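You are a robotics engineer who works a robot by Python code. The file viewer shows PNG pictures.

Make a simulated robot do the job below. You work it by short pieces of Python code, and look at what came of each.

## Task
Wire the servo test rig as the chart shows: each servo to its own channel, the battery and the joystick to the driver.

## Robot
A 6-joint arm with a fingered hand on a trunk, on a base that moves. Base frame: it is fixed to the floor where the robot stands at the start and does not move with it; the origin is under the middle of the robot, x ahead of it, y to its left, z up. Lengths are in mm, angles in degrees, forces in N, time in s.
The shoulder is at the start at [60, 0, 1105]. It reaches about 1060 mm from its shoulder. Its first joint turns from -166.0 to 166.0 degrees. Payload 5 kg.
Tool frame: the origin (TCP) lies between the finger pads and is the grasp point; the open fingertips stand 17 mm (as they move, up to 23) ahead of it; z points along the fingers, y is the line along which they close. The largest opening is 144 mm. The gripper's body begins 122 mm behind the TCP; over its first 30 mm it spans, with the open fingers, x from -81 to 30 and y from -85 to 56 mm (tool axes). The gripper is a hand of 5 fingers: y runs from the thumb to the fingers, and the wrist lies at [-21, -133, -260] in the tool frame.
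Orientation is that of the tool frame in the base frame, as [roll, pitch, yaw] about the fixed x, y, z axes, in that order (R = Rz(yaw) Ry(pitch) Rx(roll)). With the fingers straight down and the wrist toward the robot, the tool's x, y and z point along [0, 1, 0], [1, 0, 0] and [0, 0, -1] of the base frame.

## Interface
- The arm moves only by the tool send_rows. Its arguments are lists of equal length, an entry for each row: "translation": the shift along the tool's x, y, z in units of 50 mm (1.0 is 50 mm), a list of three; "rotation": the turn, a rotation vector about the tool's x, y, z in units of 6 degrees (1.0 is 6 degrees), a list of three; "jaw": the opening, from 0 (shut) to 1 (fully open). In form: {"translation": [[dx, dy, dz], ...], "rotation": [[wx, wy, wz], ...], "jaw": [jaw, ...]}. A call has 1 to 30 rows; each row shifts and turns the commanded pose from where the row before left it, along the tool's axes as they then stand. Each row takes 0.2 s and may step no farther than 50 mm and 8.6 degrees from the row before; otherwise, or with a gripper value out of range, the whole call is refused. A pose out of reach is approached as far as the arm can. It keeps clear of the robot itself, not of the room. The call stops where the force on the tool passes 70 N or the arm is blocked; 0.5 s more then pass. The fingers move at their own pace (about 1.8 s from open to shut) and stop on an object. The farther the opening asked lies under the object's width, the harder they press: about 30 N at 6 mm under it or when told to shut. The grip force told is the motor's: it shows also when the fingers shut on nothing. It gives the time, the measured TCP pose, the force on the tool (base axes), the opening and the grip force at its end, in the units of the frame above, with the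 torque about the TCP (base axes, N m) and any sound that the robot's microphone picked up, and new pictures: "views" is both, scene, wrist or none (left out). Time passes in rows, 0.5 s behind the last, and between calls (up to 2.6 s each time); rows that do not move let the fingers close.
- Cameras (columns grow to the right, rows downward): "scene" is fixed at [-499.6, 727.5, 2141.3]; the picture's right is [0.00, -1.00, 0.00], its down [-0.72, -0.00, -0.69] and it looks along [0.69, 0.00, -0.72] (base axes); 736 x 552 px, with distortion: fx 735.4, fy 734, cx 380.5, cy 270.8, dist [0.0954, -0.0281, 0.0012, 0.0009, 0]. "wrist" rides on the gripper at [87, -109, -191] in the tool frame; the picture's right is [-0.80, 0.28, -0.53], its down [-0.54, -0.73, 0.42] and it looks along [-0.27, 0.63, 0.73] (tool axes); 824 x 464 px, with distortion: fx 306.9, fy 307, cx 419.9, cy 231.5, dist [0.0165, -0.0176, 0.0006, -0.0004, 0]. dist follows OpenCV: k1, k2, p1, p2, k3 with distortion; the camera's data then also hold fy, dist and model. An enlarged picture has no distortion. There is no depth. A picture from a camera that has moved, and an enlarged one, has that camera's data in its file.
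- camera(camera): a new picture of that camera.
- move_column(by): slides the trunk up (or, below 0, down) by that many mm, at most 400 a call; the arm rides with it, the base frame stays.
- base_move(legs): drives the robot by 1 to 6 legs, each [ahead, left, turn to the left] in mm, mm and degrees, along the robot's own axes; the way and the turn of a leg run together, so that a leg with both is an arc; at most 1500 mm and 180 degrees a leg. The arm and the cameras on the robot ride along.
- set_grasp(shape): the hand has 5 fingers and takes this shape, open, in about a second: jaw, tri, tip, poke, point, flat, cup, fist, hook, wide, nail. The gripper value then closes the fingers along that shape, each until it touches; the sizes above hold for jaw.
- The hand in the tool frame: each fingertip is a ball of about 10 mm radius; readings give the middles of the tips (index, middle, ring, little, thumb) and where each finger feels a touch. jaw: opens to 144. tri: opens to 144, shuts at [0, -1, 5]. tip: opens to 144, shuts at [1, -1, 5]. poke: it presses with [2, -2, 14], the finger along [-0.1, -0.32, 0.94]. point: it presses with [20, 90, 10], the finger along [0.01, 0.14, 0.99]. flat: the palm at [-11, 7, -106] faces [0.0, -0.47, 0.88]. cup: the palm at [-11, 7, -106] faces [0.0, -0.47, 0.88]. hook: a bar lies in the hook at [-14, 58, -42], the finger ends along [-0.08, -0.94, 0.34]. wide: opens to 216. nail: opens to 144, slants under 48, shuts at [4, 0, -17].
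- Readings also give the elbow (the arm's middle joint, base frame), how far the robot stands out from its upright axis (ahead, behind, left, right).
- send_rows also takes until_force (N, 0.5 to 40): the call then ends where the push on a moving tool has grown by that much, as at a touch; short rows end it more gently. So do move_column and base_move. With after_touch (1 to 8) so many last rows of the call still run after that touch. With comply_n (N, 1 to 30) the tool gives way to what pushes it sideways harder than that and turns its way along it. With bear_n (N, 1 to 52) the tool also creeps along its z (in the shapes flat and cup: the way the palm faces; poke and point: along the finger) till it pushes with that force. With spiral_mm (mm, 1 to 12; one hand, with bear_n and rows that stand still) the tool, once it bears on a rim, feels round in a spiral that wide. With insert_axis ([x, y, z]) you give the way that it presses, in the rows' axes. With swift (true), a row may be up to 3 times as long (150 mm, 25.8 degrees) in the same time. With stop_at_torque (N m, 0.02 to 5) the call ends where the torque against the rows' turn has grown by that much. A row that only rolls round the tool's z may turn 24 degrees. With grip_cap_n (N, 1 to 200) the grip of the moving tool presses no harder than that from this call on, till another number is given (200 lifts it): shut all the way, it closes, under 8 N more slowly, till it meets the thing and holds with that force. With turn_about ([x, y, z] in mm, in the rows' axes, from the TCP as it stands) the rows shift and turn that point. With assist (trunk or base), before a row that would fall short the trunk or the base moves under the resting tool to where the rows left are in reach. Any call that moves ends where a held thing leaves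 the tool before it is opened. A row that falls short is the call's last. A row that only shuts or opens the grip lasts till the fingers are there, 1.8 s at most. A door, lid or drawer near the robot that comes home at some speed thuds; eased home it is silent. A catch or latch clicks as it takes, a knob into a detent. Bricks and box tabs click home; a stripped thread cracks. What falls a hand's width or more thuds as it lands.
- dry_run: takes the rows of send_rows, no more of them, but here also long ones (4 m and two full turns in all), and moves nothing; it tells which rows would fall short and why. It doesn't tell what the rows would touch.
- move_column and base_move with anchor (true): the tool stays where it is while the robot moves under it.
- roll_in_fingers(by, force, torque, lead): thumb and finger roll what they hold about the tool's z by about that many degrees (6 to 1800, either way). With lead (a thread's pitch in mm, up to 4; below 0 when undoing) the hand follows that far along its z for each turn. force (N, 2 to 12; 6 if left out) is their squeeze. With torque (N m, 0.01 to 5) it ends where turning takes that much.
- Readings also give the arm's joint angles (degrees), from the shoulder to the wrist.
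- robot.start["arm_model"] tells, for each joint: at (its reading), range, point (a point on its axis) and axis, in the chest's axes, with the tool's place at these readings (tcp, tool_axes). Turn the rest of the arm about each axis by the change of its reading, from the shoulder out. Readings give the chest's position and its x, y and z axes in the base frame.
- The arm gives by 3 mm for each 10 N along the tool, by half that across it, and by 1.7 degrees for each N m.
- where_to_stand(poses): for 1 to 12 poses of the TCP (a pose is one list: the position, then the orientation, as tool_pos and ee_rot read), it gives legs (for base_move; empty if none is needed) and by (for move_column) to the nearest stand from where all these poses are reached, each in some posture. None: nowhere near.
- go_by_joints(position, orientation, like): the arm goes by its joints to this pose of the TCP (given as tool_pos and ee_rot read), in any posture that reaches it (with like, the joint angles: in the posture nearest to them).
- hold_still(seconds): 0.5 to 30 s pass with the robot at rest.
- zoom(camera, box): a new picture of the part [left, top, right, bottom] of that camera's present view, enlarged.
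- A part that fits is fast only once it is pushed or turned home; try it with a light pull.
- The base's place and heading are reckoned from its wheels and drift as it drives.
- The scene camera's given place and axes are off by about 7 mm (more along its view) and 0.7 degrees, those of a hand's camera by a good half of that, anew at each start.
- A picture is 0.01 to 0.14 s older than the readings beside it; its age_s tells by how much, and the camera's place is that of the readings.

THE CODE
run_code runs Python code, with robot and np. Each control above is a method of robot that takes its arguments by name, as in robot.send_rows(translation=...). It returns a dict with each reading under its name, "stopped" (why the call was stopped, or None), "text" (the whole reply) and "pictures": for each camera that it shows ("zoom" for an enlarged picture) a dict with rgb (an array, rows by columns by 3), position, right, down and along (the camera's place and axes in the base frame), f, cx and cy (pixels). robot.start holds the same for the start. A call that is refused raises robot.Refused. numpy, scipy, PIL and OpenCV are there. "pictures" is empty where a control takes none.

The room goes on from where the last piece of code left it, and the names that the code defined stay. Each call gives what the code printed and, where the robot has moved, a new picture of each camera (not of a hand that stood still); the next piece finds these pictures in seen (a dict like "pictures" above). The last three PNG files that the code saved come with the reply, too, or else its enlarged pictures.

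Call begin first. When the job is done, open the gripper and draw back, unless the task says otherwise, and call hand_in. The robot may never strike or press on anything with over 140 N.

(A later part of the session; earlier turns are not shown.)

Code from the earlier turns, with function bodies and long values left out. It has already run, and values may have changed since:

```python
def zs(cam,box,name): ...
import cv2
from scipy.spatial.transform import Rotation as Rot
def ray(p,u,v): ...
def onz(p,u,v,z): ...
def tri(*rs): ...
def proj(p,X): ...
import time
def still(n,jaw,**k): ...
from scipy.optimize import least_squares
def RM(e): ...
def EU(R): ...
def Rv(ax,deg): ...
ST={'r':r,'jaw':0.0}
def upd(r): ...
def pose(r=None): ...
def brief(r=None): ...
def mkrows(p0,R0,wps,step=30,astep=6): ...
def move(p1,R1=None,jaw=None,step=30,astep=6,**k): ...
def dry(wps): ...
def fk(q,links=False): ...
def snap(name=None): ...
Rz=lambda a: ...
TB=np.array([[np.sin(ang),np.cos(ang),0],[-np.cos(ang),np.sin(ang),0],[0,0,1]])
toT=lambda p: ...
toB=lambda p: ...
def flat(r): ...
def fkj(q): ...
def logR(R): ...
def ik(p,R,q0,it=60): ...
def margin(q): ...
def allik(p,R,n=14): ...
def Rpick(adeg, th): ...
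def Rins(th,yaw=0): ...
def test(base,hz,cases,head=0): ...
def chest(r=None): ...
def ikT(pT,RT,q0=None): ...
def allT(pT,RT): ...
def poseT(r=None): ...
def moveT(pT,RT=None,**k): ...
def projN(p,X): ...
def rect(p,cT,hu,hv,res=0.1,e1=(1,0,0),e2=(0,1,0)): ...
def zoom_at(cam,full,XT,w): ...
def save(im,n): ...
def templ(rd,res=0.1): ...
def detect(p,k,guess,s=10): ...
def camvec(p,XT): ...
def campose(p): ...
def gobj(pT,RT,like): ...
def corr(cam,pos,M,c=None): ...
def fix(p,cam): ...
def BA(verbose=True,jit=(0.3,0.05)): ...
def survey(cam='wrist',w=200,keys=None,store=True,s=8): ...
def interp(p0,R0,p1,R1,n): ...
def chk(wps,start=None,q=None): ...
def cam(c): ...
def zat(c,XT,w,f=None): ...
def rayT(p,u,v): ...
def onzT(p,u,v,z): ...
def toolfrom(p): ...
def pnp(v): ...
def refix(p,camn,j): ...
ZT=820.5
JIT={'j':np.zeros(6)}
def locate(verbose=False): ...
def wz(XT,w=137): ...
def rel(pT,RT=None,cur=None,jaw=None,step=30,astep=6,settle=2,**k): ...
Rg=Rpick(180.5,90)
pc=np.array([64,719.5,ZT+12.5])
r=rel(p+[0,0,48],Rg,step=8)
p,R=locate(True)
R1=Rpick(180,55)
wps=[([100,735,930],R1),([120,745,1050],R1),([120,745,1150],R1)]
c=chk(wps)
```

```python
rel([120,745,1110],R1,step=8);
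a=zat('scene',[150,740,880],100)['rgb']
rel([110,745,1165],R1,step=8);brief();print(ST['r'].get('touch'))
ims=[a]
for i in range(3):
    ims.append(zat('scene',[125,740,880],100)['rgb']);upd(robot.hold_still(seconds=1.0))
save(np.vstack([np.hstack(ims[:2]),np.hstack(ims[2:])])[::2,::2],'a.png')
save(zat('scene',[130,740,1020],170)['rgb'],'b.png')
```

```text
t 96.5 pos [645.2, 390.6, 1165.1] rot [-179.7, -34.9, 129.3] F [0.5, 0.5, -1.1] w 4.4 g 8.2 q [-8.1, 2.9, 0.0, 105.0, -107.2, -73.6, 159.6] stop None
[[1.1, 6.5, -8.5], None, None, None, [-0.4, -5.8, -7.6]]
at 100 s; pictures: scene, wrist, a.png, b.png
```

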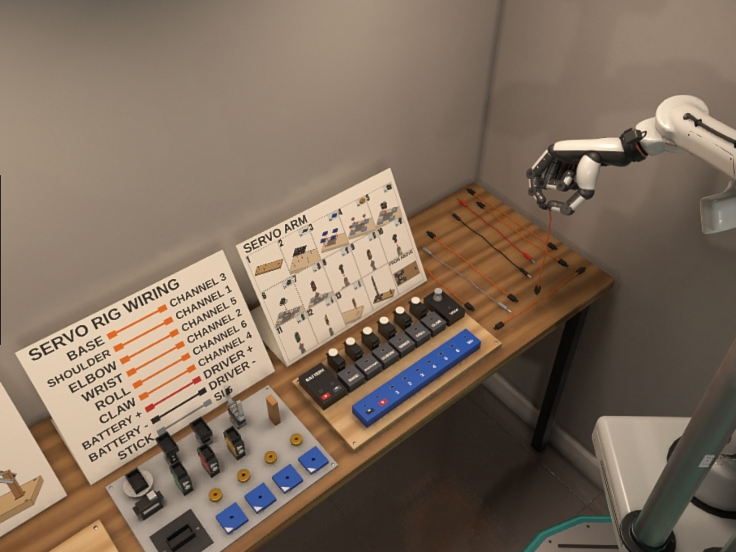

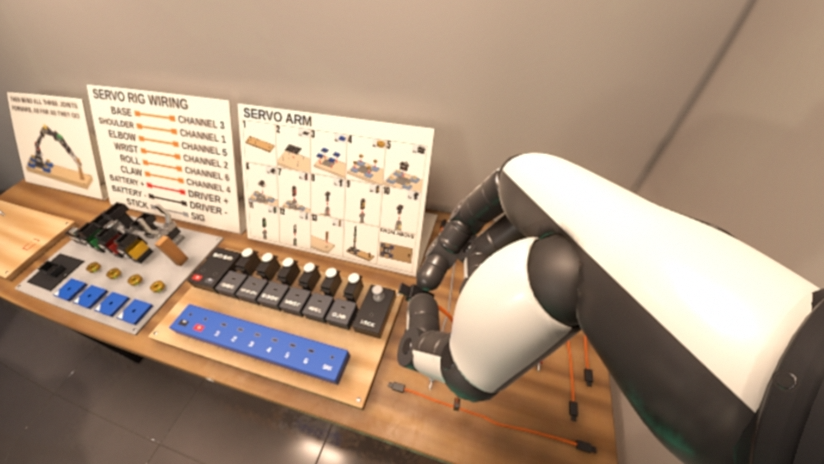

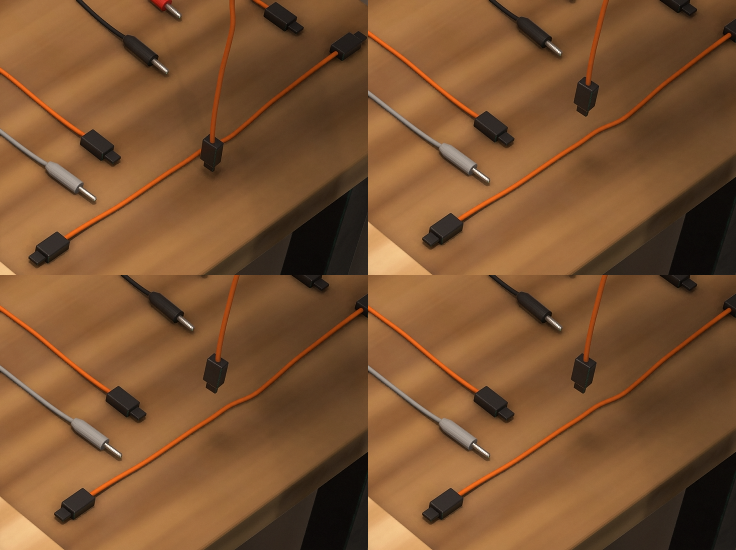

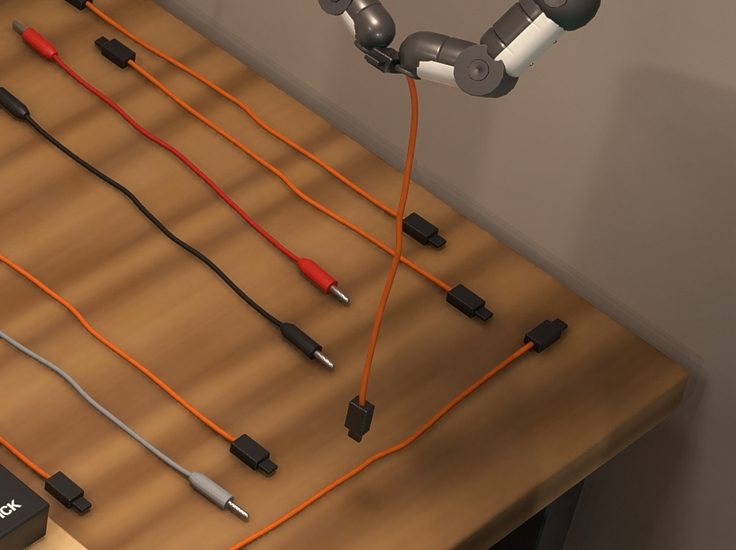

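```python
def go(wps,force=False,**k):
    c=chk(wps,start=ST.get('cur') or poseT())
    if not(c['ok'] or force): print('NOT MOVED',c);raise RuntimeError('path check')
    for p,R in wps:
        r=rel(p,R,**k)
        if r['stopped']: raise RuntimeError('stopped '+r['stopped'])
    return c
for wps in [[([130,760,1165],Rpick(225,85)),([190,850,1165],Rpick(270,90)),([190,900,1100],Rpick(270,90)),([190,720,900],Rpick(270,90)),([190,655,830],Rins(30)),([190,670,775],Rins(65))],
 [([130,760,1165],Rins(5,-45)),([190,850,1165],Rins(20)),([190,900,1100],Rins(20)),([190,720,900],Rins(20)),([190,655,830],Rins(30)),([190,670,775],Rins(65))]]:
    for i in range(len(wps)): print(i,chk(wps[:i+1]))
```

```text
0 {'ok': True, 'margin': 14, 'jump': 2, 'err': np.float64(0.0), 'umax': 278, 'q6min': 75, 'q': array([ -15.,   12.,    0.,   86., -116.,  -89.,  131.])}
1 {'ok': False, 'margin': 11, 'jump': 14, 'err': np.float64(0.1027), 'umax': 320, 'q6min': 75, 'q': array([ -16.,   58.,    0.,   14.,  -79., -153.,  145.])}
2 {'ok': False, 'margin': -7, 'jump': 14, 'err': np.float64(0.136), 'umax': 320, 'q6min': 75, 'q': array([ -17.,   74.,    0.,   -5.,  -78., -157.,  148.])}
3 {'ok': False, 'margin': -68, 'jump': 320, 'err': np.float64(0.3965), 'umax': 335, 'q6min': 75, 'q': array([ -10.,  119.,    0.,  -66.,  -13.,  158., -148.])}
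4 {'ok': False, 'margin': -102, 'jump': 320, 'err': np.float64(0.3965), 'umax': 335, 'q6min': 75, 'q': array([   2.,  151.,    0., -100.,  -37., -176.,  159.])}
5 {'ok': False, 'margin': -108, 'jump': 320, 'err': np.float64(0.3965), 'umax': 335, 'q6min': 75, 'q': array([  13.,  177.,    0., -104.,  -67., -120.,   72.])}
0 {'ok': True, 'margin': 15, 'jump': 3, 'err': np.float64(0.0), 'umax': 274, 'q6min': 74, 'q': array([ -17.,    5.,    0.,   94., -123.,  -77.,  122.])}
1 {'ok': True, 'margin': 15, 'jump': 4, 'err': np.float64(0.0), 'umax': 323, 'q6min': 74, 'q': array([ -13.,   31.,    0.,   60., -103., -111.,   92.])}
2 {'ok': True, 'margin': 15, 'jump': 4, 'err': np.float64(0.0), 'umax': 323, 'q6min': 74, 'q': array([ -14.,   41.,    0.,   54., -105., -105.,   88.])}
3 {'ok': True, 'margin': 15, 'jump': 7, 'err': np.float64(0.0), 'umax': 323, 'q6min': 74, 'q': array([  -6.,   26.,    0.,  107., -112.,  -75.,   43.])}
4 {'ok': True, 'margin': 15, 'jump': 8, 'err': np.float64(0.0), 'umax': 323, 'q6min': 66, 'q': array([   2.,   26.,    0.,  124., -103.,  -66.,   10.])}
5 {'ok': True, 'margin': 15, 'jump': 8, 'err': np.float64(0.0), 'umax': 323, 'q6min': 66, 'q': array([ 13.,  48.,   0., 127., -69., -84., -46.])}
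at 100 s; pictures: none, as the robot has not moved
```

```python
ST['cur']=None
print(go([([130,760,1165],Rins(5,-45)),([185,850,1150],Rins(25)),([185,935,1135],Rins(30))],step=12,astep=3))
upd(robot.hold_still(seconds=1));brief();print(ST['r'].get('touch'))
save(zat('scene',[185,935,990],170)['rgb'],'a.png')
p,R=poseT();JIT['j']=np.zeros(6);save(wz(p+R@[0,0,-9],200)['rgb'],'b.png')
```

```text
{'ok': True, 'margin': 15, 'jump': 4, 'err': np.float64(0.0), 'umax': 318, 'q6min': 74, 'q': array([ -15.,   39.,    0.,   55., -104.,  -98.,   80.])}
t 112.3 pos [840.0, 448.5, 1134.7] rot [-179.8, 30.6, -140.6] F [-0.9, 0.5, 0.5] w 4.3 g 8.2 q [-14.0, 37.9, 0.0, 55.8, -103.9, -97.2, 78.2] stop None
[[-0.2, 6.3, -7.3], None, None, None, [-0.7, -6.2, -6.8]]
at 113 s; pictures: scene, wrist, a.png, b.png
```

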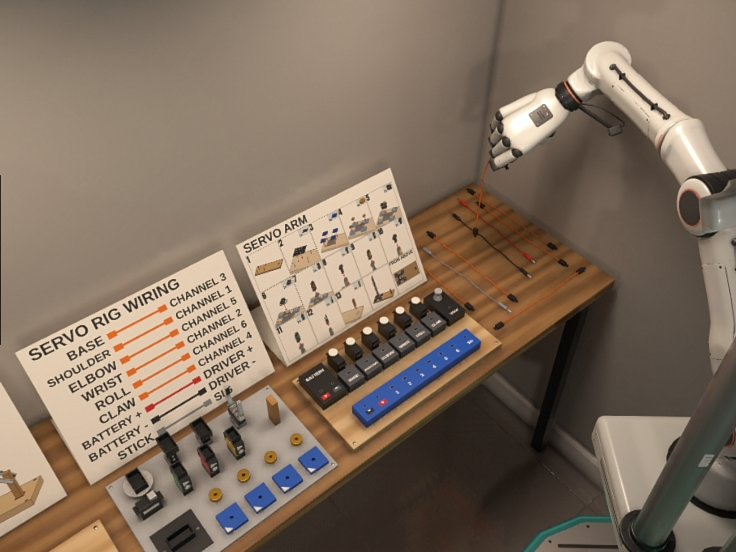

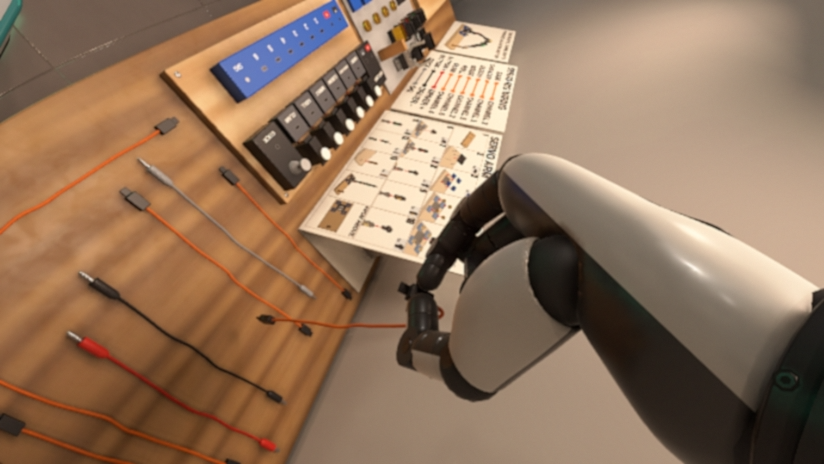

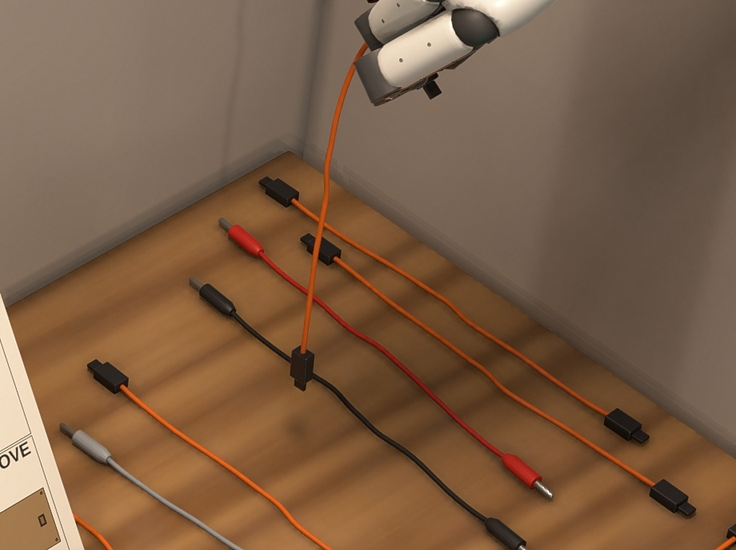

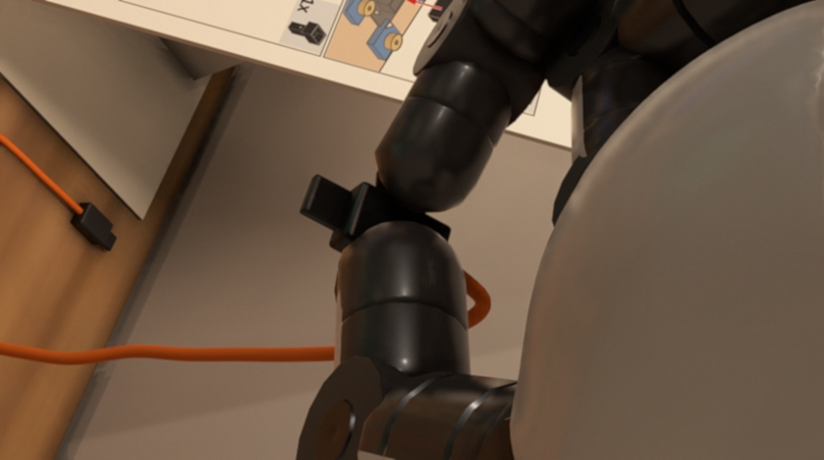

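```python
wps=[([185,925,1105],Rins(30)),([185,850,1070],Rins(30)),([185,770,1010],Rins(30)),([185,700,930],Rins(30)),([185,660,870],Rins(35))]
print(go(wps,step=12,astep=3,settle=0));upd(still(2,0));brief();print(ST['r'].get('touch'))
zb=zat('scene',[185,800,830],170);save(zb['rgb'],'a.png')
p,R=poseT();za=wz(p+R@[0,0,-9],300);save(za['rgb'],'b.png')
```

```text
{'ok': True, 'margin': 20, 'jump': 7, 'err': np.float64(0.0), 'umax': 318, 'q6min': 69, 'q': array([  3.,  21.,   0., 127., -99., -69.,   8.])}
t 123.1 pos [628.9, 276.7, 869.0] rot [180.0, 35.1, -140.8] F [0.8, 1.3, 0.5] w 4.3 g 8.5 q [3.2, 21.1, 0.0, 126.6, -99.2, -69.2, 7.9] stop None
[[0.0, 5.9, -8.6], None, None, None, [-0.8, -5.8, -7.5]]
at 123 s; pictures: scene, wrist, a.png, b.png
```

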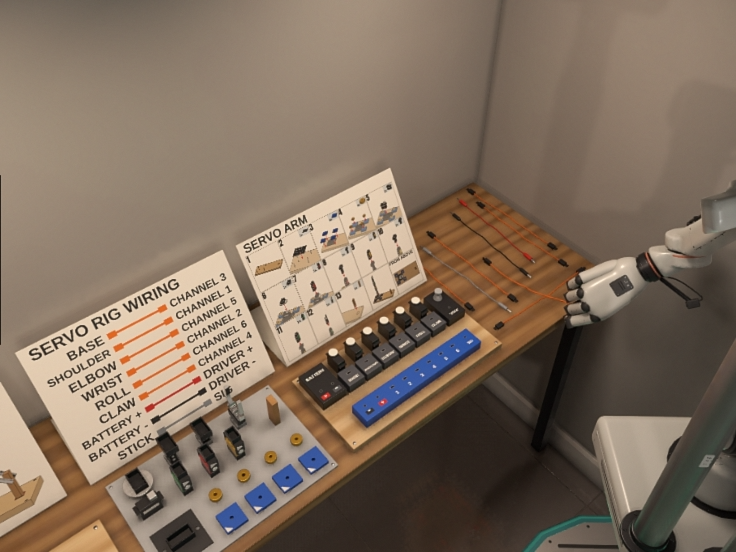

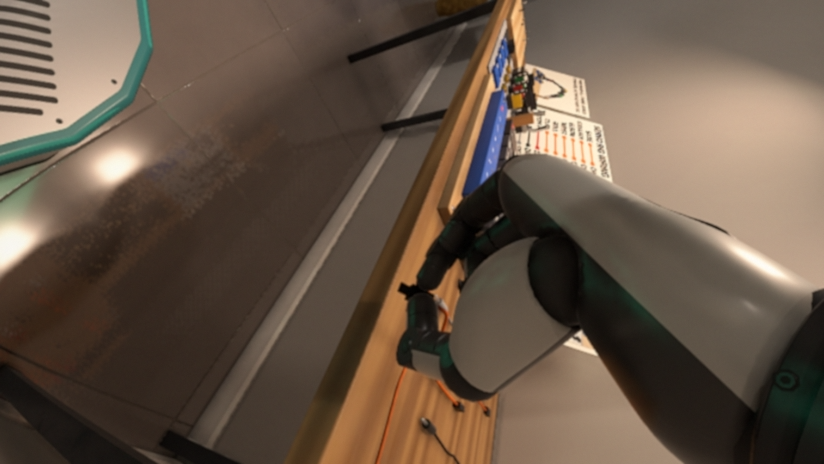

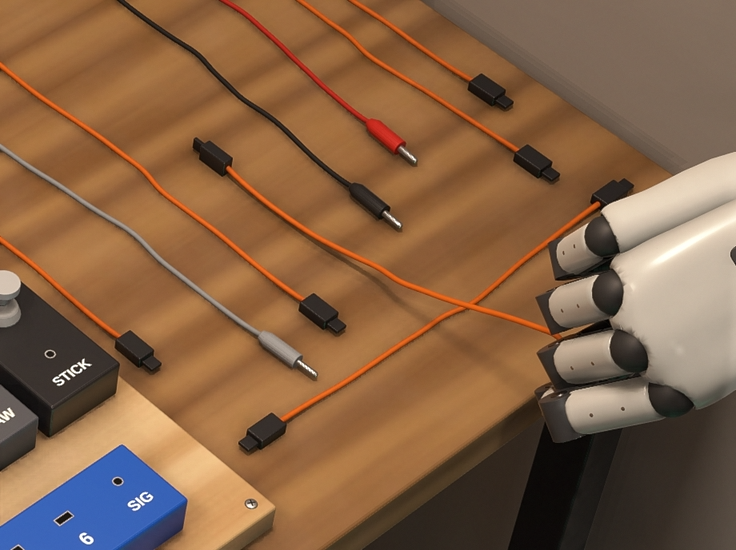

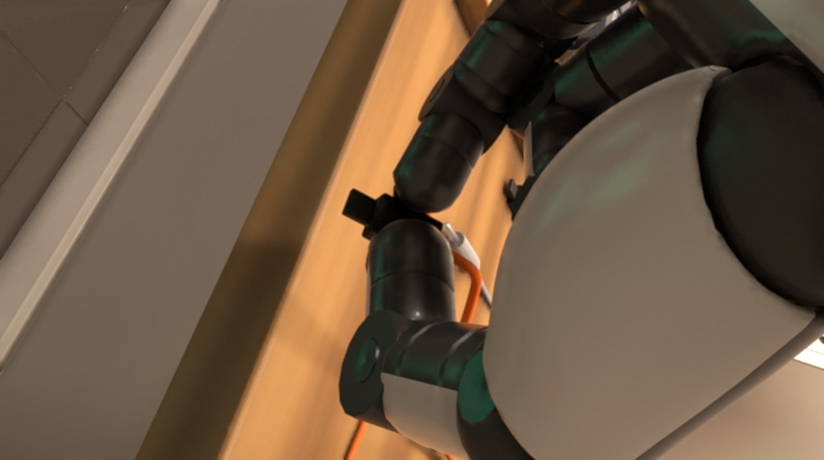

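```python
print(onzT(zb,340,545,ZT),onzT(zb,540,387,ZT),'B',onzT(zb,215,152,ZT+8))
for z in (795,790,785): print(z,onzT(zb,400,545,z))
wps=[([185,660,820],Rins(50)),([185,668,780],Rins(65))]
print(go(wps,step=8,astep=3,settle=0,until_force=6));upd(still(2,0));brief();print(ST['r'].get('touch'))
zb=zat('scene',[185,780,820],170);save(zb['rgb'],'a.png')
p,R=poseT();za=wz(p+R@[0,0,-9],300);save(za['rgb'],'b.png')
```

```text
[ 35.23 682.76 820.5 ] [203.38 688.88 820.5 ] B [189.44 928.38 828.5 ]
795 [ 78.08 673.79 795.  ]
790 [ 81.63 675.98 790.  ]
785 [ 85.19 678.16 785.  ]
{'ok': True, 'margin': 16, 'jump': 11, 'err': np.float64(0.0001), 'umax': 318, 'q6min': 69, 'q': array([ 12.,  47.,   0., 128., -69., -83., -46.])}
t 128.9 pos [636.8, 282.0, 779.0] rot [-179.4, 65.3, -140.2] F [-1.0, -0.8, -0.2] w 4.3 g 8.4 q [12.4, 47.6, 0.0, 128.0, -68.8, -83.7, -45.9] stop None
[[-0.9, 6.5, -7.3], None, None, None, [-1.8, -6.0, -6.9]]
at 129 s; pictures: scene, wrist, a.png, b.png
```

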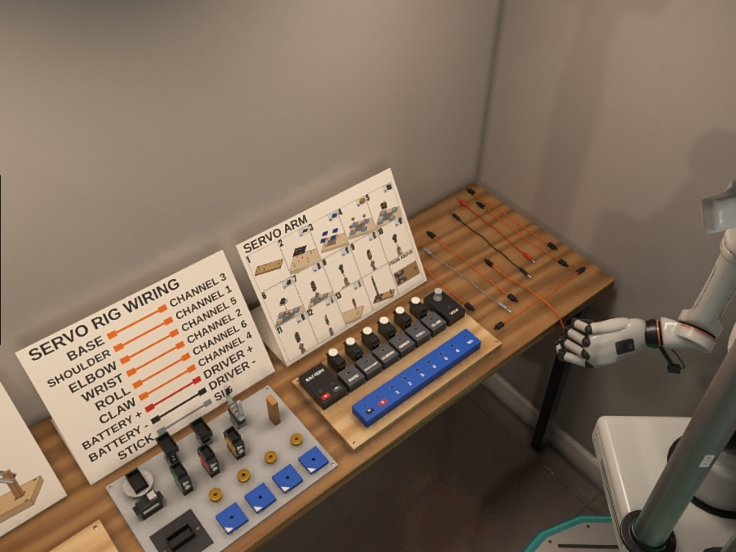

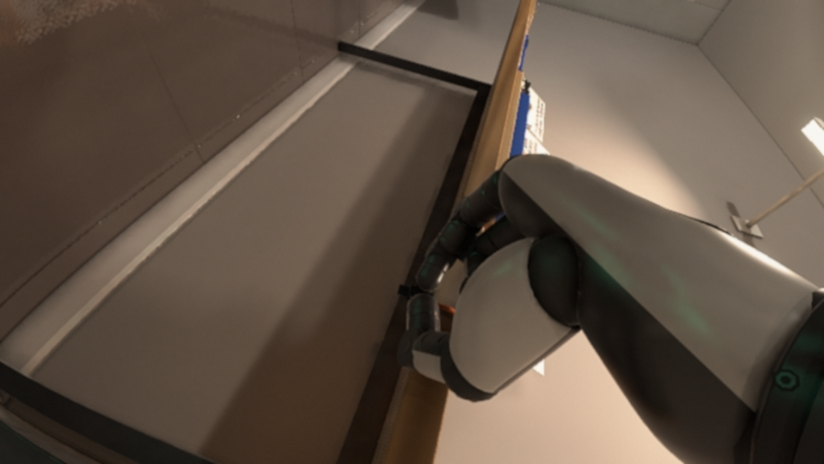

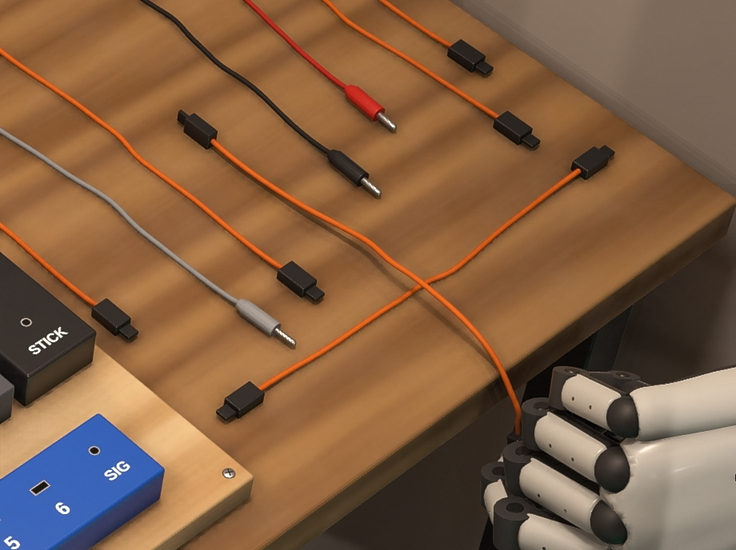

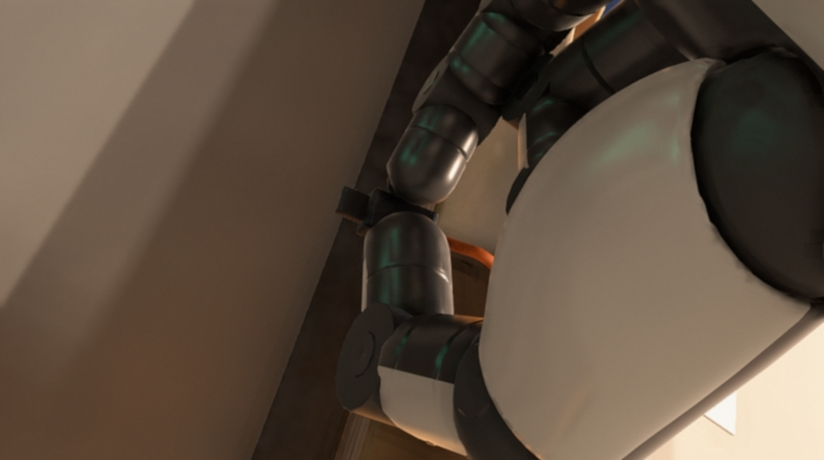

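```python
ST['jaw']=0.2;upd(still(4,0.2));brief();print(ST['r'].get('touch'))
go([([185,625,785],Rins(55))],step=8,astep=3)
upd(robot.set_grasp(shape='tip'));upd(still(3,0.2));brief()
zb=zat('scene',[185,740,800],120);save(zb['rgb'],'a.png')
za=wz([185,680,780],200);save(za['rgb'],'b.png')
```

```text
t 130.9 pos [636.8, 282.0, 779.0] rot [-179.4, 65.3, -140.2] F [-0.7, -0.4, 0.0] w 29.2 g 0.1 q [12.4, 47.6, 0.0, 128.0, -68.8, -83.7, -45.9] stop None
None
t 136.9 pos [603.7, 254.6, 783.9] rot [-179.7, 55.4, -140.6] F [0.4, -0.1, 0.0] w 28.1 g 0.1 q [14.8, 39.7, 0.0, 133.0, -78.9, -75.5, -38.3] stop None
at 137 s; pictures: scene, wrist, a.png, b.png
```

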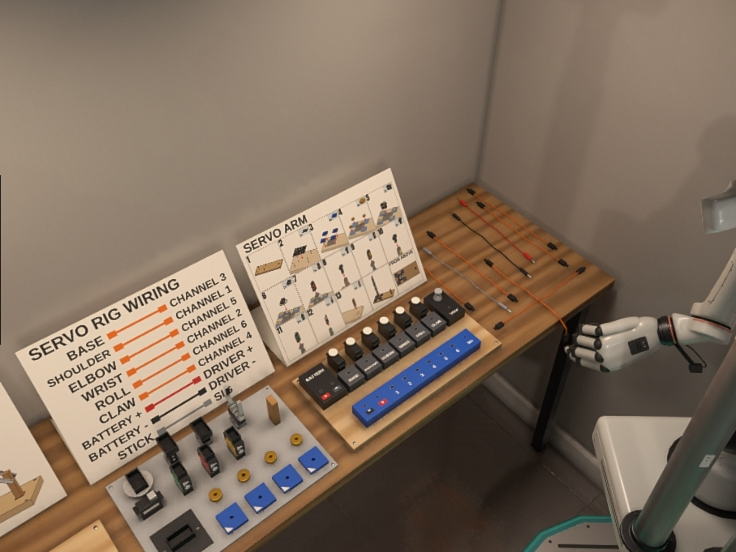

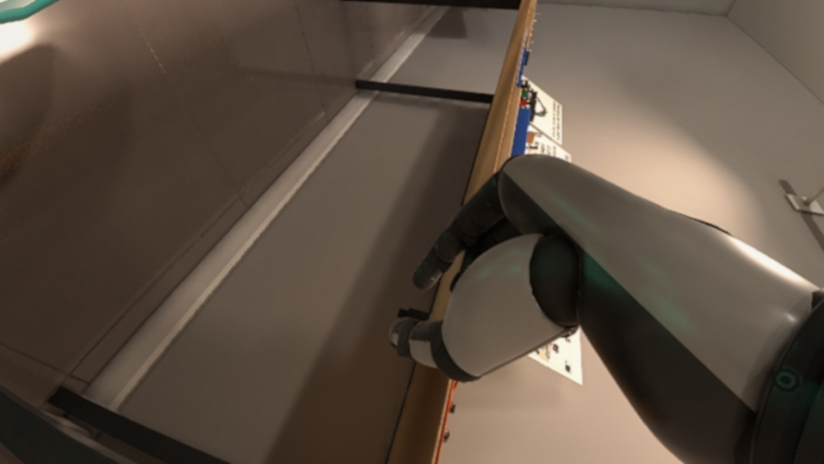

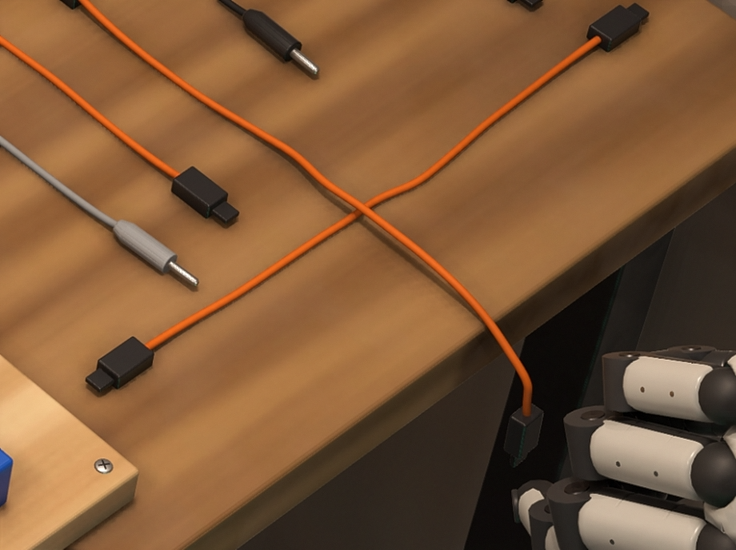

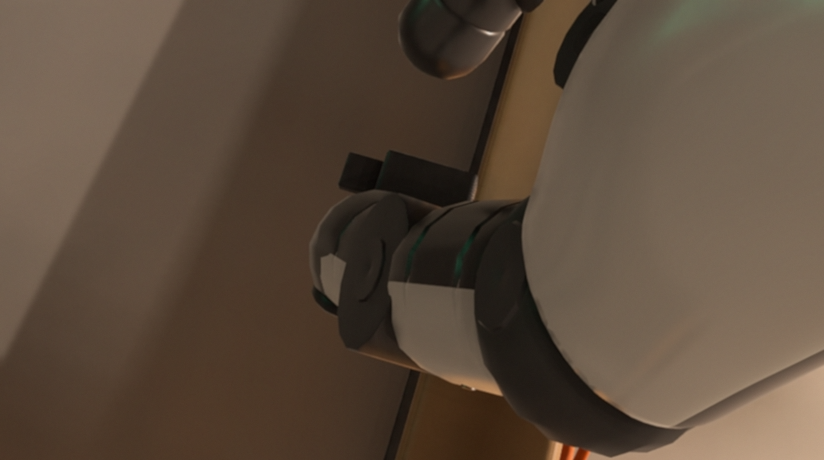

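```python
from scipy import ndimage as ndi
# plug frame: origin at the shoulder centre, ez toward the tip, ey across the wide side, ex across the thin side
FL=dict(L=20.,W=12.,T=8.,l=8.,w=8.,t=3.);BR=dict(L=26.,r=5.,l=14.,rp=1.9)
def box_edges(hx,hy,z0,z1):
    E=[]
    for sx in(-1,1):
        for sy in(-1,1): E.append(([sx*hx,sy*hy,z0],[sx*hx,sy*hy,z1],[sx,0,0],[0,sy,0]))
    for z,nz in((z0,-1),(z1,1)):
        for s in(-1,1):
            E.append(([s*hx,-hy,z],[s*hx,hy,z],[s,0,0],[0,0,nz]));E.append(([-hx,s*hy,z],[hx,s*hy,z],[0,s,0],[0,0,nz]))
    return [tuple(np.array(a,float) for a in e) for e in E]
def hitbox(P,C,lo,hi):
    d=C-P;d/=np.linalg.norm(d,axis=1)[:,None]
    with np.errstate(all='ignore'):
        t0=(lo-P)/d;t1=(hi-P)/d
    tn=np.minimum(t0,t1).max(1);tf=np.maximum(t0,t1).min(1)
    return (tf>tn+.3)&(tf>.5)
def msamples(kind,C):
    P=[];D=[]
    if kind=='flat':
        f=FL
        for E,skip in((box_edges(f['T']/2-.15,f['W']/2-.15,-f['L']+.15,-.15),False),(box_edges(f['t']/2-.1,f['w']/2-.1,0,f['l']-.1),True)):
            for a,b,n1,n2 in E:
                if skip and n2[2]<0: continue
                if n1@(C-a)<0 and n2@(C-a)<0: continue
                L=np.linalg.norm(b-a)
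                for t in np.linspace(.12,.88,max(2,int(L/1.0))): P.append(a+(b-a)*t);D.append((b-a)/L)
        P=np.array(P);D=np.array(D)
        m=hitbox(P,C,np.array([-3.6,-5.6,-19.6]),np.array([3.6,5.6,-.4]))|hitbox(P,C,np.array([-1.2,-3.7,0]),np.array([1.2,3.7,7.7]))
        return P[~m],D[~m]
    f=BR;h=np.array([C[0],C[1],0]);h/=np.linalg.norm(h);s=np.array([-h[1],h[0],0]);ez=np.array([0,0,1.])
    for r,z0,z1 in((f['r'],-f['L']+1,-1),(f['rp'],.5,f['l']-1.2)):
        for sg in(-1,1):
            for z in np.arange(z0,z1,1.): P.append(sg*r*s+z*ez);D.append(ez)
    for r,z,nz in((f['r']-.2,0,1),(f['r']-.2,-f['L'],-1),(f['rp']-.4,f['l']-.3,1)):
        for a in np.arange(0,6.28,.7/r):
            n=np.cos(a)*h+np.sin(a)*s
            if np.cos(a)>0 or nz*(C[2]-z)>0: P.append(r*n+z*ez);D.append(np.cross(ez,n))
    P=np.array(P);D=np.array(D)
    m=hitbox(P,C,np.array([-3.8,-3.8,-f['L']+.4]),np.array([3.8,3.8,-.4]))
    return P[~m],D[~m]
def pT_(p,X): return projN(p,np.atleast_2d(X)@TB.T)
def prep(p):
    if 'lg' not in p: p['lg']=ndi.gaussian_filter(np.log(p['rgb'].astype(np.float32)+25),(1.2,1.2,0))
    return p['lg']
def fitplug(pics,kind,o,R,ks=(14,10,7,5,4,3,3),prior=None,sel=None):
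    o=np.array(o,float);R=R.copy();o0,R0=o.copy(),R.copy()
    for k in ks:
        dat=[]
        for p in pics:
            P,D=msamples(kind,R.T@(toT(p['position'])-o))
            if sel is not None: m=sel(P);P,D=P[m],D[m]
            a=pT_(p,o+P@R.T);b=pT_(p,o+(P+.2*D)@R.T);t=b-a;t/=np.linalg.norm(t,axis=1)[:,None];n=np.c_[-t[:,1],t[:,0]]
            sc_=p['f']/np.linalg.norm(toT(p['position'])-o);kk=max(2,k*sc_/6)
            s=np.arange(-kk-1,kk+1.01,.5);G=0
            for dt in(-2,0,2):
                xy=a[:,None]+s[None,:,None]*n[:,None]+dt*t[:,None]
                G=G+cv2.remap(prep(p),xy[...,0].astype(np.float32),xy[...,1].astype(np.float32),cv2.INTER_LINEAR)/3
            g=np.linalg.norm(G[:,4:]-G[:,:-4],axis=2);s=s[2:-2]
            i=(g*np.exp(-.5*(s/(kk*.9))**2)).argmax(1);gm=g[np.arange(len(g)),i]
            dat.append((p,P,a+n*s[i][:,None],n,np.clip(gm/.06,0,1)*(gm>.012),sc_))
        def res(x):
            Rr=R@Rot.from_rotvec(x[3:]/15).as_matrix();oo=o+x[:3]
            e=[(((pT_(p,oo+P@Rr.T)-q)*n).sum(1)/sc_*w)/.2 for p,P,q,n,w,sc_ in dat]
            pr=np.r_[(oo-o0)/6,np.degrees(logR(R0.T@Rr))/25] if prior is None else prior(oo,Rr)
            return np.r_[np.concatenate(e),pr]
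        s_=least_squares(res,np.zeros(6),loss='soft_l1',f_scale=1.0 if k<6 else 2);x=s_.x
        R=R@Rot.from_rotvec(x[3:]/15).as_matrix();o=o+x[:3]
    return o,R
def show(pics,name,kind=None,o=None,R=None,ctr=None,half=32,gam=.6,sz=480):
    out=[];maps=[]
    for p in pics:
        c=pT_(p,o if ctr is None else ctr)[0];sc_=p['f']/np.linalg.norm(toT(p['position'])-(o if ctr is None else ctr));k=sz/2/(half*sc_)
        M=np.array([[k,0,sz/2-k*c[0]],[0,k,sz/2-k*c[1]]])
        im=cv2.warpAffine(p['rgb'],M,(sz,sz),flags=cv2.INTER_CUBIC);im=(255*(im/255.)**gam).astype(np.uint8)
        if kind:
            P,_=msamples(kind,R.T@(toT(p['position'])-o))
            for q in pT_(p,o+P@R.T)*k+M[:,2]: cv2.circle(im,(int(round(q[0])),int(round(q[1]))),1,(0,255,0),-1)
        out.append(im);maps.append((p,k,M[:,2]))
    ST['maps']=maps;save(np.hstack(out),name)
def click(*uvs,sz=480):
    rs=[]
    for u,v in uvs:
        p,k,t=ST['maps'][int(u//sz)];rs.append(rayT(p,*((np.array([u%sz,v])-t)/k)))
    return tri(*rs) if len(rs)>1 else rs[0]
def frame(ez,ey):
    ez=np.array(ez,float)/np.linalg.norm(ez);ey=np.array(ey,float);ey=ey-ez*(ey@ez);ey/=np.linalg.norm(ey);return np.c_[np.cross(ey,ez),ey,ez]
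print(tri(rayT(zb,515,462),rayT(za,342,175)))
go([([195,615,825],Rins(45))],step=12,astep=3);upd(robot.hold_still(seconds=1))
g=np.array([187,668,778.])
za=wz(g,137);zb=zat('scene',g,60)
show([za,zb],'a.png',ctr=g)
```

```text
(array([184.84, 659.23, 764.51]), [0.63, 0.63])
at 139 s; pictures: scene, wrist, a.png
```

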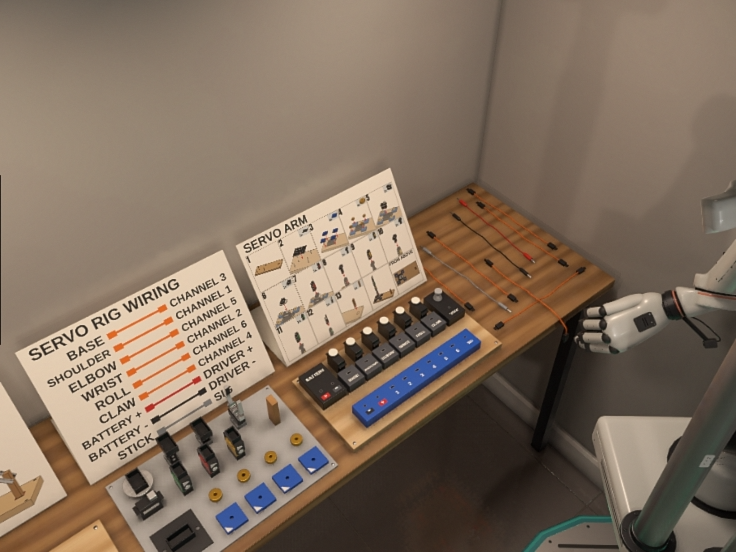

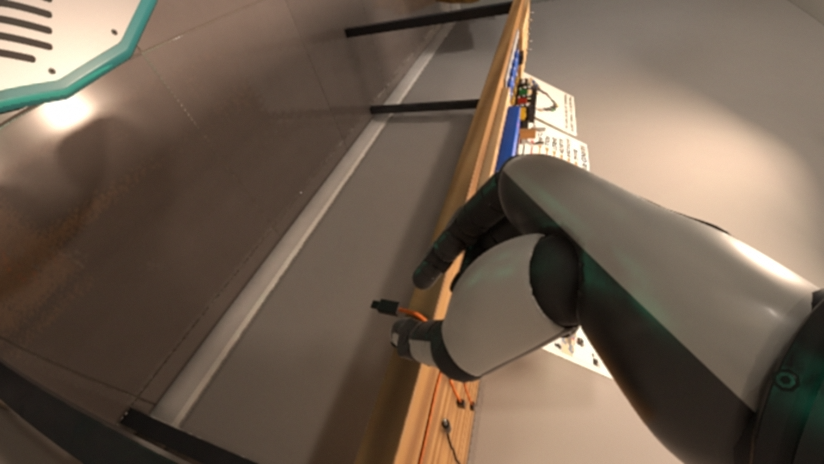

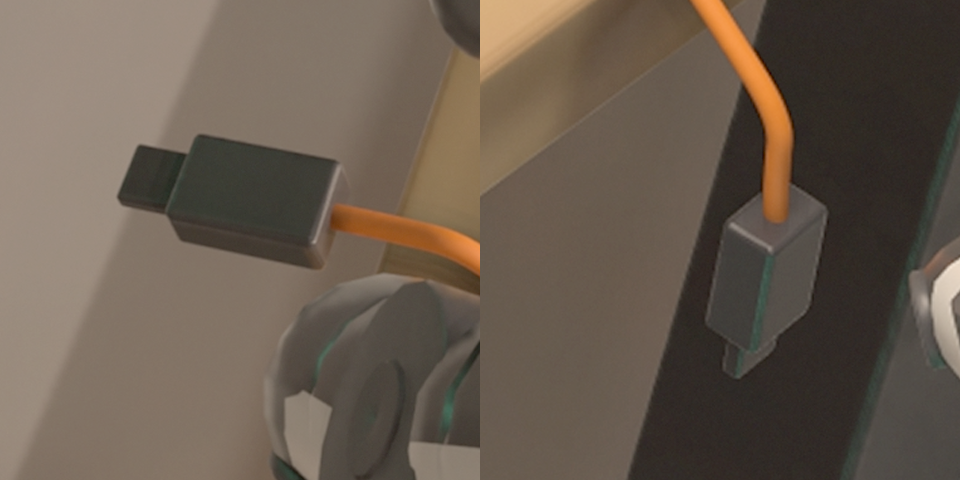

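```python
def init2(rear,tip,kind,ey=(-1,0,0)):
    a,e1=click(*rear);b,e2=click(*tip);print('rear',a,e1,'tip',b,e2,'len',np.linalg.norm(b-a))
    f=FL if kind=='flat' else BR
    R=frame(b-a,ey);return a+(b-a)*f['L']/(f['L']+f['l']),R
o,R=init2([(333,216),(776,218)],[(128,180),(750,362)],'flat')
o,R=fitplug([za,zb],'flat',o,R);print(o,'\n',R)
show([za,zb],'a.png','flat',o,R,ctr=g)
print(toolfrom(za),poseT()[0])
```

```text
rear [184.93 660.27 791.95] [0.45, 0.45] tip [185.71 658.51 764.15] [0.59, 0.59] len 27.871692435880007
[185.37 659.16 772.17] 
 [[ 0.09 -1.    0.01]
 [-0.99 -0.09 -0.07]
 [ 0.07 -0.01 -1.  ]]
(array([197.3 , 616.26, 824.34]), array([[-0.  , -1.  ,  0.01],
       [-0.7 ,  0.01,  0.71],
       [-0.71, -0.  , -0.7 ]])) [196.51 616.09 823.6 ]
at 139 s; pictures: a.png
```

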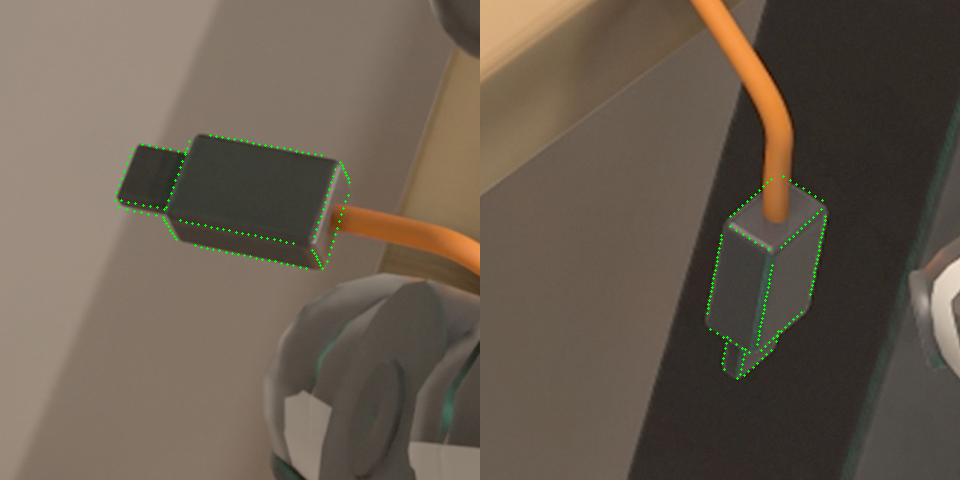

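```python
PIN=np.array([0.8,-0.8,4.3])
def graspframe(R,th):
    s,c=np.sin(np.radians(th)),np.cos(np.radians(th))
    G=np.c_[[c,0,-s],[0,1,0],[s,0,c]]   # plug axes in the tool frame
    return R@G.T,G
Rg,G=graspframe(R,45);pg=o-15.5*R[:,2]-Rg@PIN
ST['cur']=toolfrom(za)
go([(pg+[0,-28,0],Rg)],jaw=0.17,step=12,astep=3)
go([(pg,Rg)],step=6,settle=3)
za=wz(g,137);print(toolfrom(za)[0],poseT()[0],pg)
o2,R2=fitplug([za],'flat',o,R,ks=(8,6,4,3),prior=lambda oo,Rr:np.r_[(oo-o)/.7,np.degrees(logR(R.T@Rr))/1]);print(o2)
zb=zat('scene',g,60)
show([za,zb],'a.png','flat',o2,R2,ctr=g)
pt,Rt=toolfrom(za);print('pinch point in plug frame',R2.T@(pt+Rt@PIN-o2))
```

```text
[182.94 658.73 789.79] [183.   659.66 790.3 ] [184.54 657.9  791.4 ]
[183.32 661.19 770.26]
pinch point in plug frame [  1.46  -0.43 -15.69]
at 142 s; pictures: scene, wrist, a.png
```

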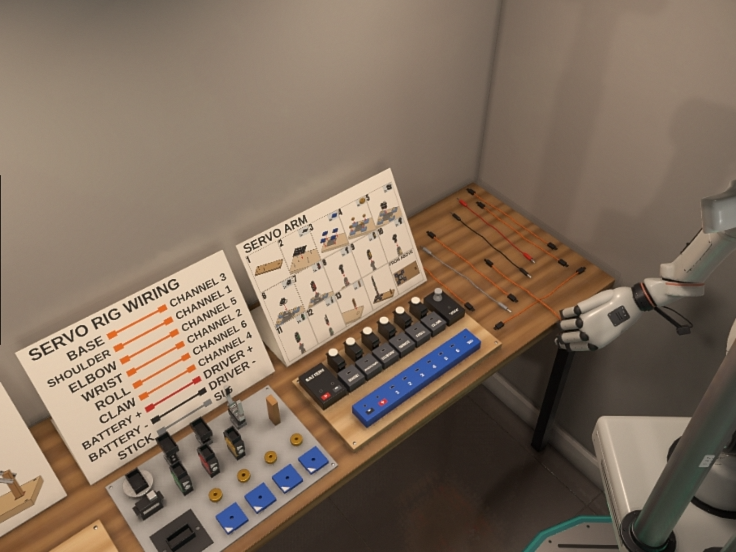

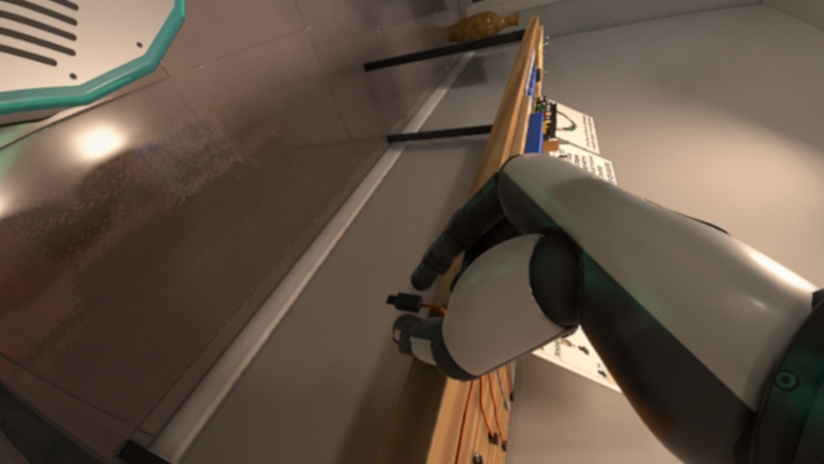

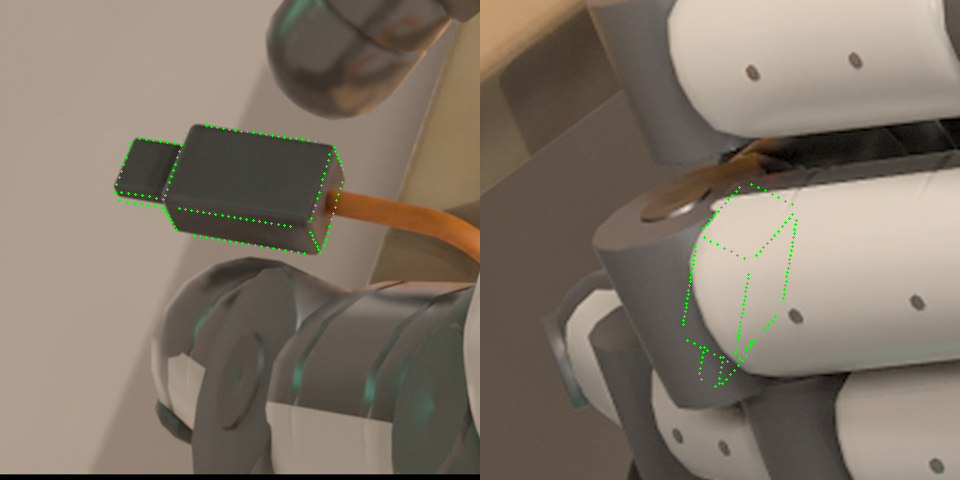

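```python
rel(pg+[0.5,0.5,1.0],Rg,cur=(pg,Rg),settle=1)
ST['jaw']=0
r=upd(still(3,0,grip_cap_n=4));print(r['width'],r['gripper_force'],r.get('touch'),r['fingertips'])
r=upd(still(3,0,grip_cap_n=20));print(r['width'],r['gripper_force'],r.get('touch'),r['fingertips'])
za=wz(g,137)
def inhand(za,kind,oh,Gh,yc=None,ks=(12,9,6,4,3,3),zmin=-9):
    pt,Rt=toolfrom(za);o0=pt+Rt@oh;R0=Rt@Gh
    tc=ST['r'].get('touch');mid=(np.array(tc[0])+np.array(tc[4]))/2 if tc and tc[0] and tc[4] else PIN
    def prior(oo,Rr):
        d=Rr.T@(pt+Rt@mid-oo);a=Rr.T@Rt[:,1]
        return np.r_[d[1]/.25,d[0]/2,(d[2]+15)/5,np.degrees(a[0])/(4 if kind=='flat' else .5),np.degrees(a[2])/4,np.degrees(logR(R0.T@Rr))/20]
    o,R=fitplug([za],kind,o0,R0,ks=ks,prior=prior,sel=lambda P:P[:,2]>zmin)
    oh,Gh=Rt.T@(o-pt),Rt.T@R
    print('in hand: shoulder',oh,'axis',Gh[:,2],'theta',np.degrees(np.arctan2(Gh[0,2],Gh[2,2])).round(1),'ey',Gh[:,1],'pinch in plug',Gh.T@(mid-oh))
    return oh,Gh,o,R
oh,Gh,o2,R2=inhand(za,'flat',PIN+15.5*G[:,2],G)
show([za],'a.png','flat',o2,R2,half=25)
```

```text
6.9 4.1 [[2.2, 5.1, 6.1], None, None, None, [1.1, -7.7, 3.6]] [[1.4, 12.2, 4.6], [-12.2, -5.5, -76.2], [-35.5, -10.8, -87.1], [-50.9, -9.8, -94.9], [0.1, -16.1, 3.1]]
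4.8 19.9 [[2.1, 4.7, 5.0], None, None, None, [0.8, -6.1, 3.9]] [[1.4, 12.2, 4.6], [-11.7, -2.5, -82.1], [-35.9, -7.0, -90.7], [-51.4, -8.3, -99.1], [-0.8, -14.1, 4.3]]
in hand: shoulder [12.81 -2.75 14.77] axis [ 0.71 -0.22  0.67] theta 46.5 ey [ 0.4   0.91 -0.13] pinch in plug [  0.19  -1.39 -15.42]
at 145 s; pictures: scene, wrist, a.png
```

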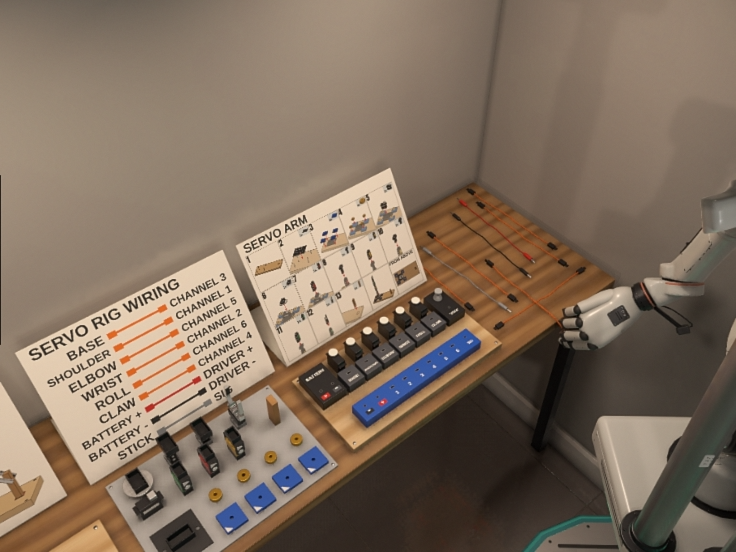

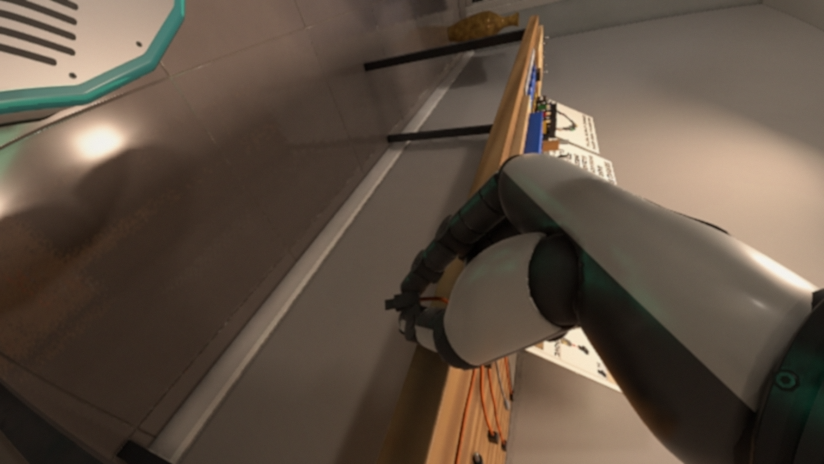

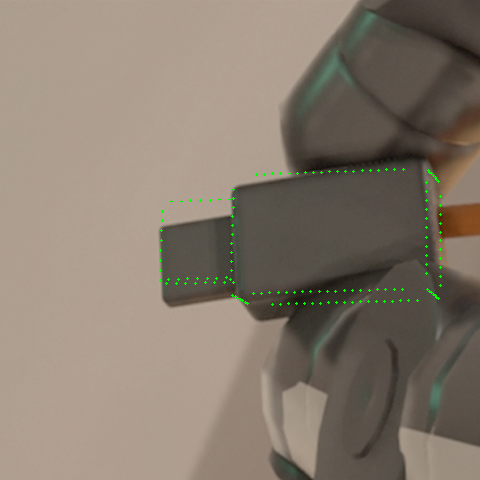

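```python
def score(pics,kind,o,R,sel=None):
    tot=[]
    for p in pics:
        P,D=msamples(kind,R.T@(toT(p['position'])-o))
        if sel is not None: m=sel(P);P,D=P[m],D[m]
        a=pT_(p,o+P@R.T);b=pT_(p,o+(P+.2*D)@R.T);t=b-a;t/=np.linalg.norm(t,axis=1)[:,None];n=np.c_[-t[:,1],t[:,0]]
        s=np.arange(-3,3.01,1.);xy=a[:,None]+s[None,:,None]*n[:,None]
        Gm=cv2.remap(prep(p),xy[...,0].astype(np.float32),xy[...,1].astype(np.float32),cv2.INTER_LINEAR)
        g=np.linalg.norm(Gm[:,2:]-Gm[:,:-2],axis=2).max(1)
        tot.append(np.mean(np.sqrt(np.clip(g/.15,0,1))))
    return float(np.mean(tot))
def inhand(za,kind,oh,Gh,starts=None,ks=(12,9,6,4,3,3),verbose=True):
    pt,Rt=toolfrom(za)
    tc=ST['r'].get('touch');mid=(np.array(tc[0])+np.array(tc[4]))/2 if tc and tc[0] and tc[4] else PIN
    mid=(mid+[1.2,-0.8,4.3])/2
    best=None
    for ax,ay,dz in starts or [(a,b,0) for a in(-8,0,8,16,24) for b in(-10,0,10)]:
        dR=Gh@Rot.from_rotvec([ax,ay,0],degrees=True).as_matrix()@Gh.T
        o0=pt+Rt@(mid+dR@(oh-mid)+dz*Gh[:,2]);R0=Rt@dR@Gh
        def prior(oo,Rr):
            d=Rr.T@(pt+Rt@mid-oo);a=Rr.T@Rt[:,1]
            return np.r_[d[1]/.15,d[0]/1,(d[2]+15)/5,np.degrees(a[0])/(4 if kind=='flat' else .3),np.degrees(a[2])/15,np.degrees(logR(R0.T@Rr))/20]
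        o,R=fitplug([za],kind,o0,R0,ks=ks,prior=prior)
        s=score([za],kind,o,R)
        if best is None or s>best[0]: best=(s,o,R)
    s,o,R=best
    oh,Gh=Rt.T@(o-pt),Rt.T@R
    if verbose: print('score %.2f'%s,'shoulder',oh,'axis',Gh[:,2],'theta',np.degrees(np.arctan2(Gh[0,2],Gh[2,2])).round(1),'ey',Gh[:,1],'pinch in plug',Gh.T@(mid-oh))
    return oh,Gh,o,R
t0=time.time()
oh,Gh,o2,R2=inhand(za,'flat',PIN+15.5*G[:,2],G);print(time.time()-t0)
show([za],'a.png','flat',o2,R2,half=25)
```

```text
score 0.92 shoulder [11.86 -3.55 16.18] axis [ 0.7  -0.39  0.6 ] theta 49.4 ey [0.37 0.91 0.16] pinch in plug [  2.53  -3.31 -15.52]
5.9531707763671875
at 145 s; pictures: a.png
```

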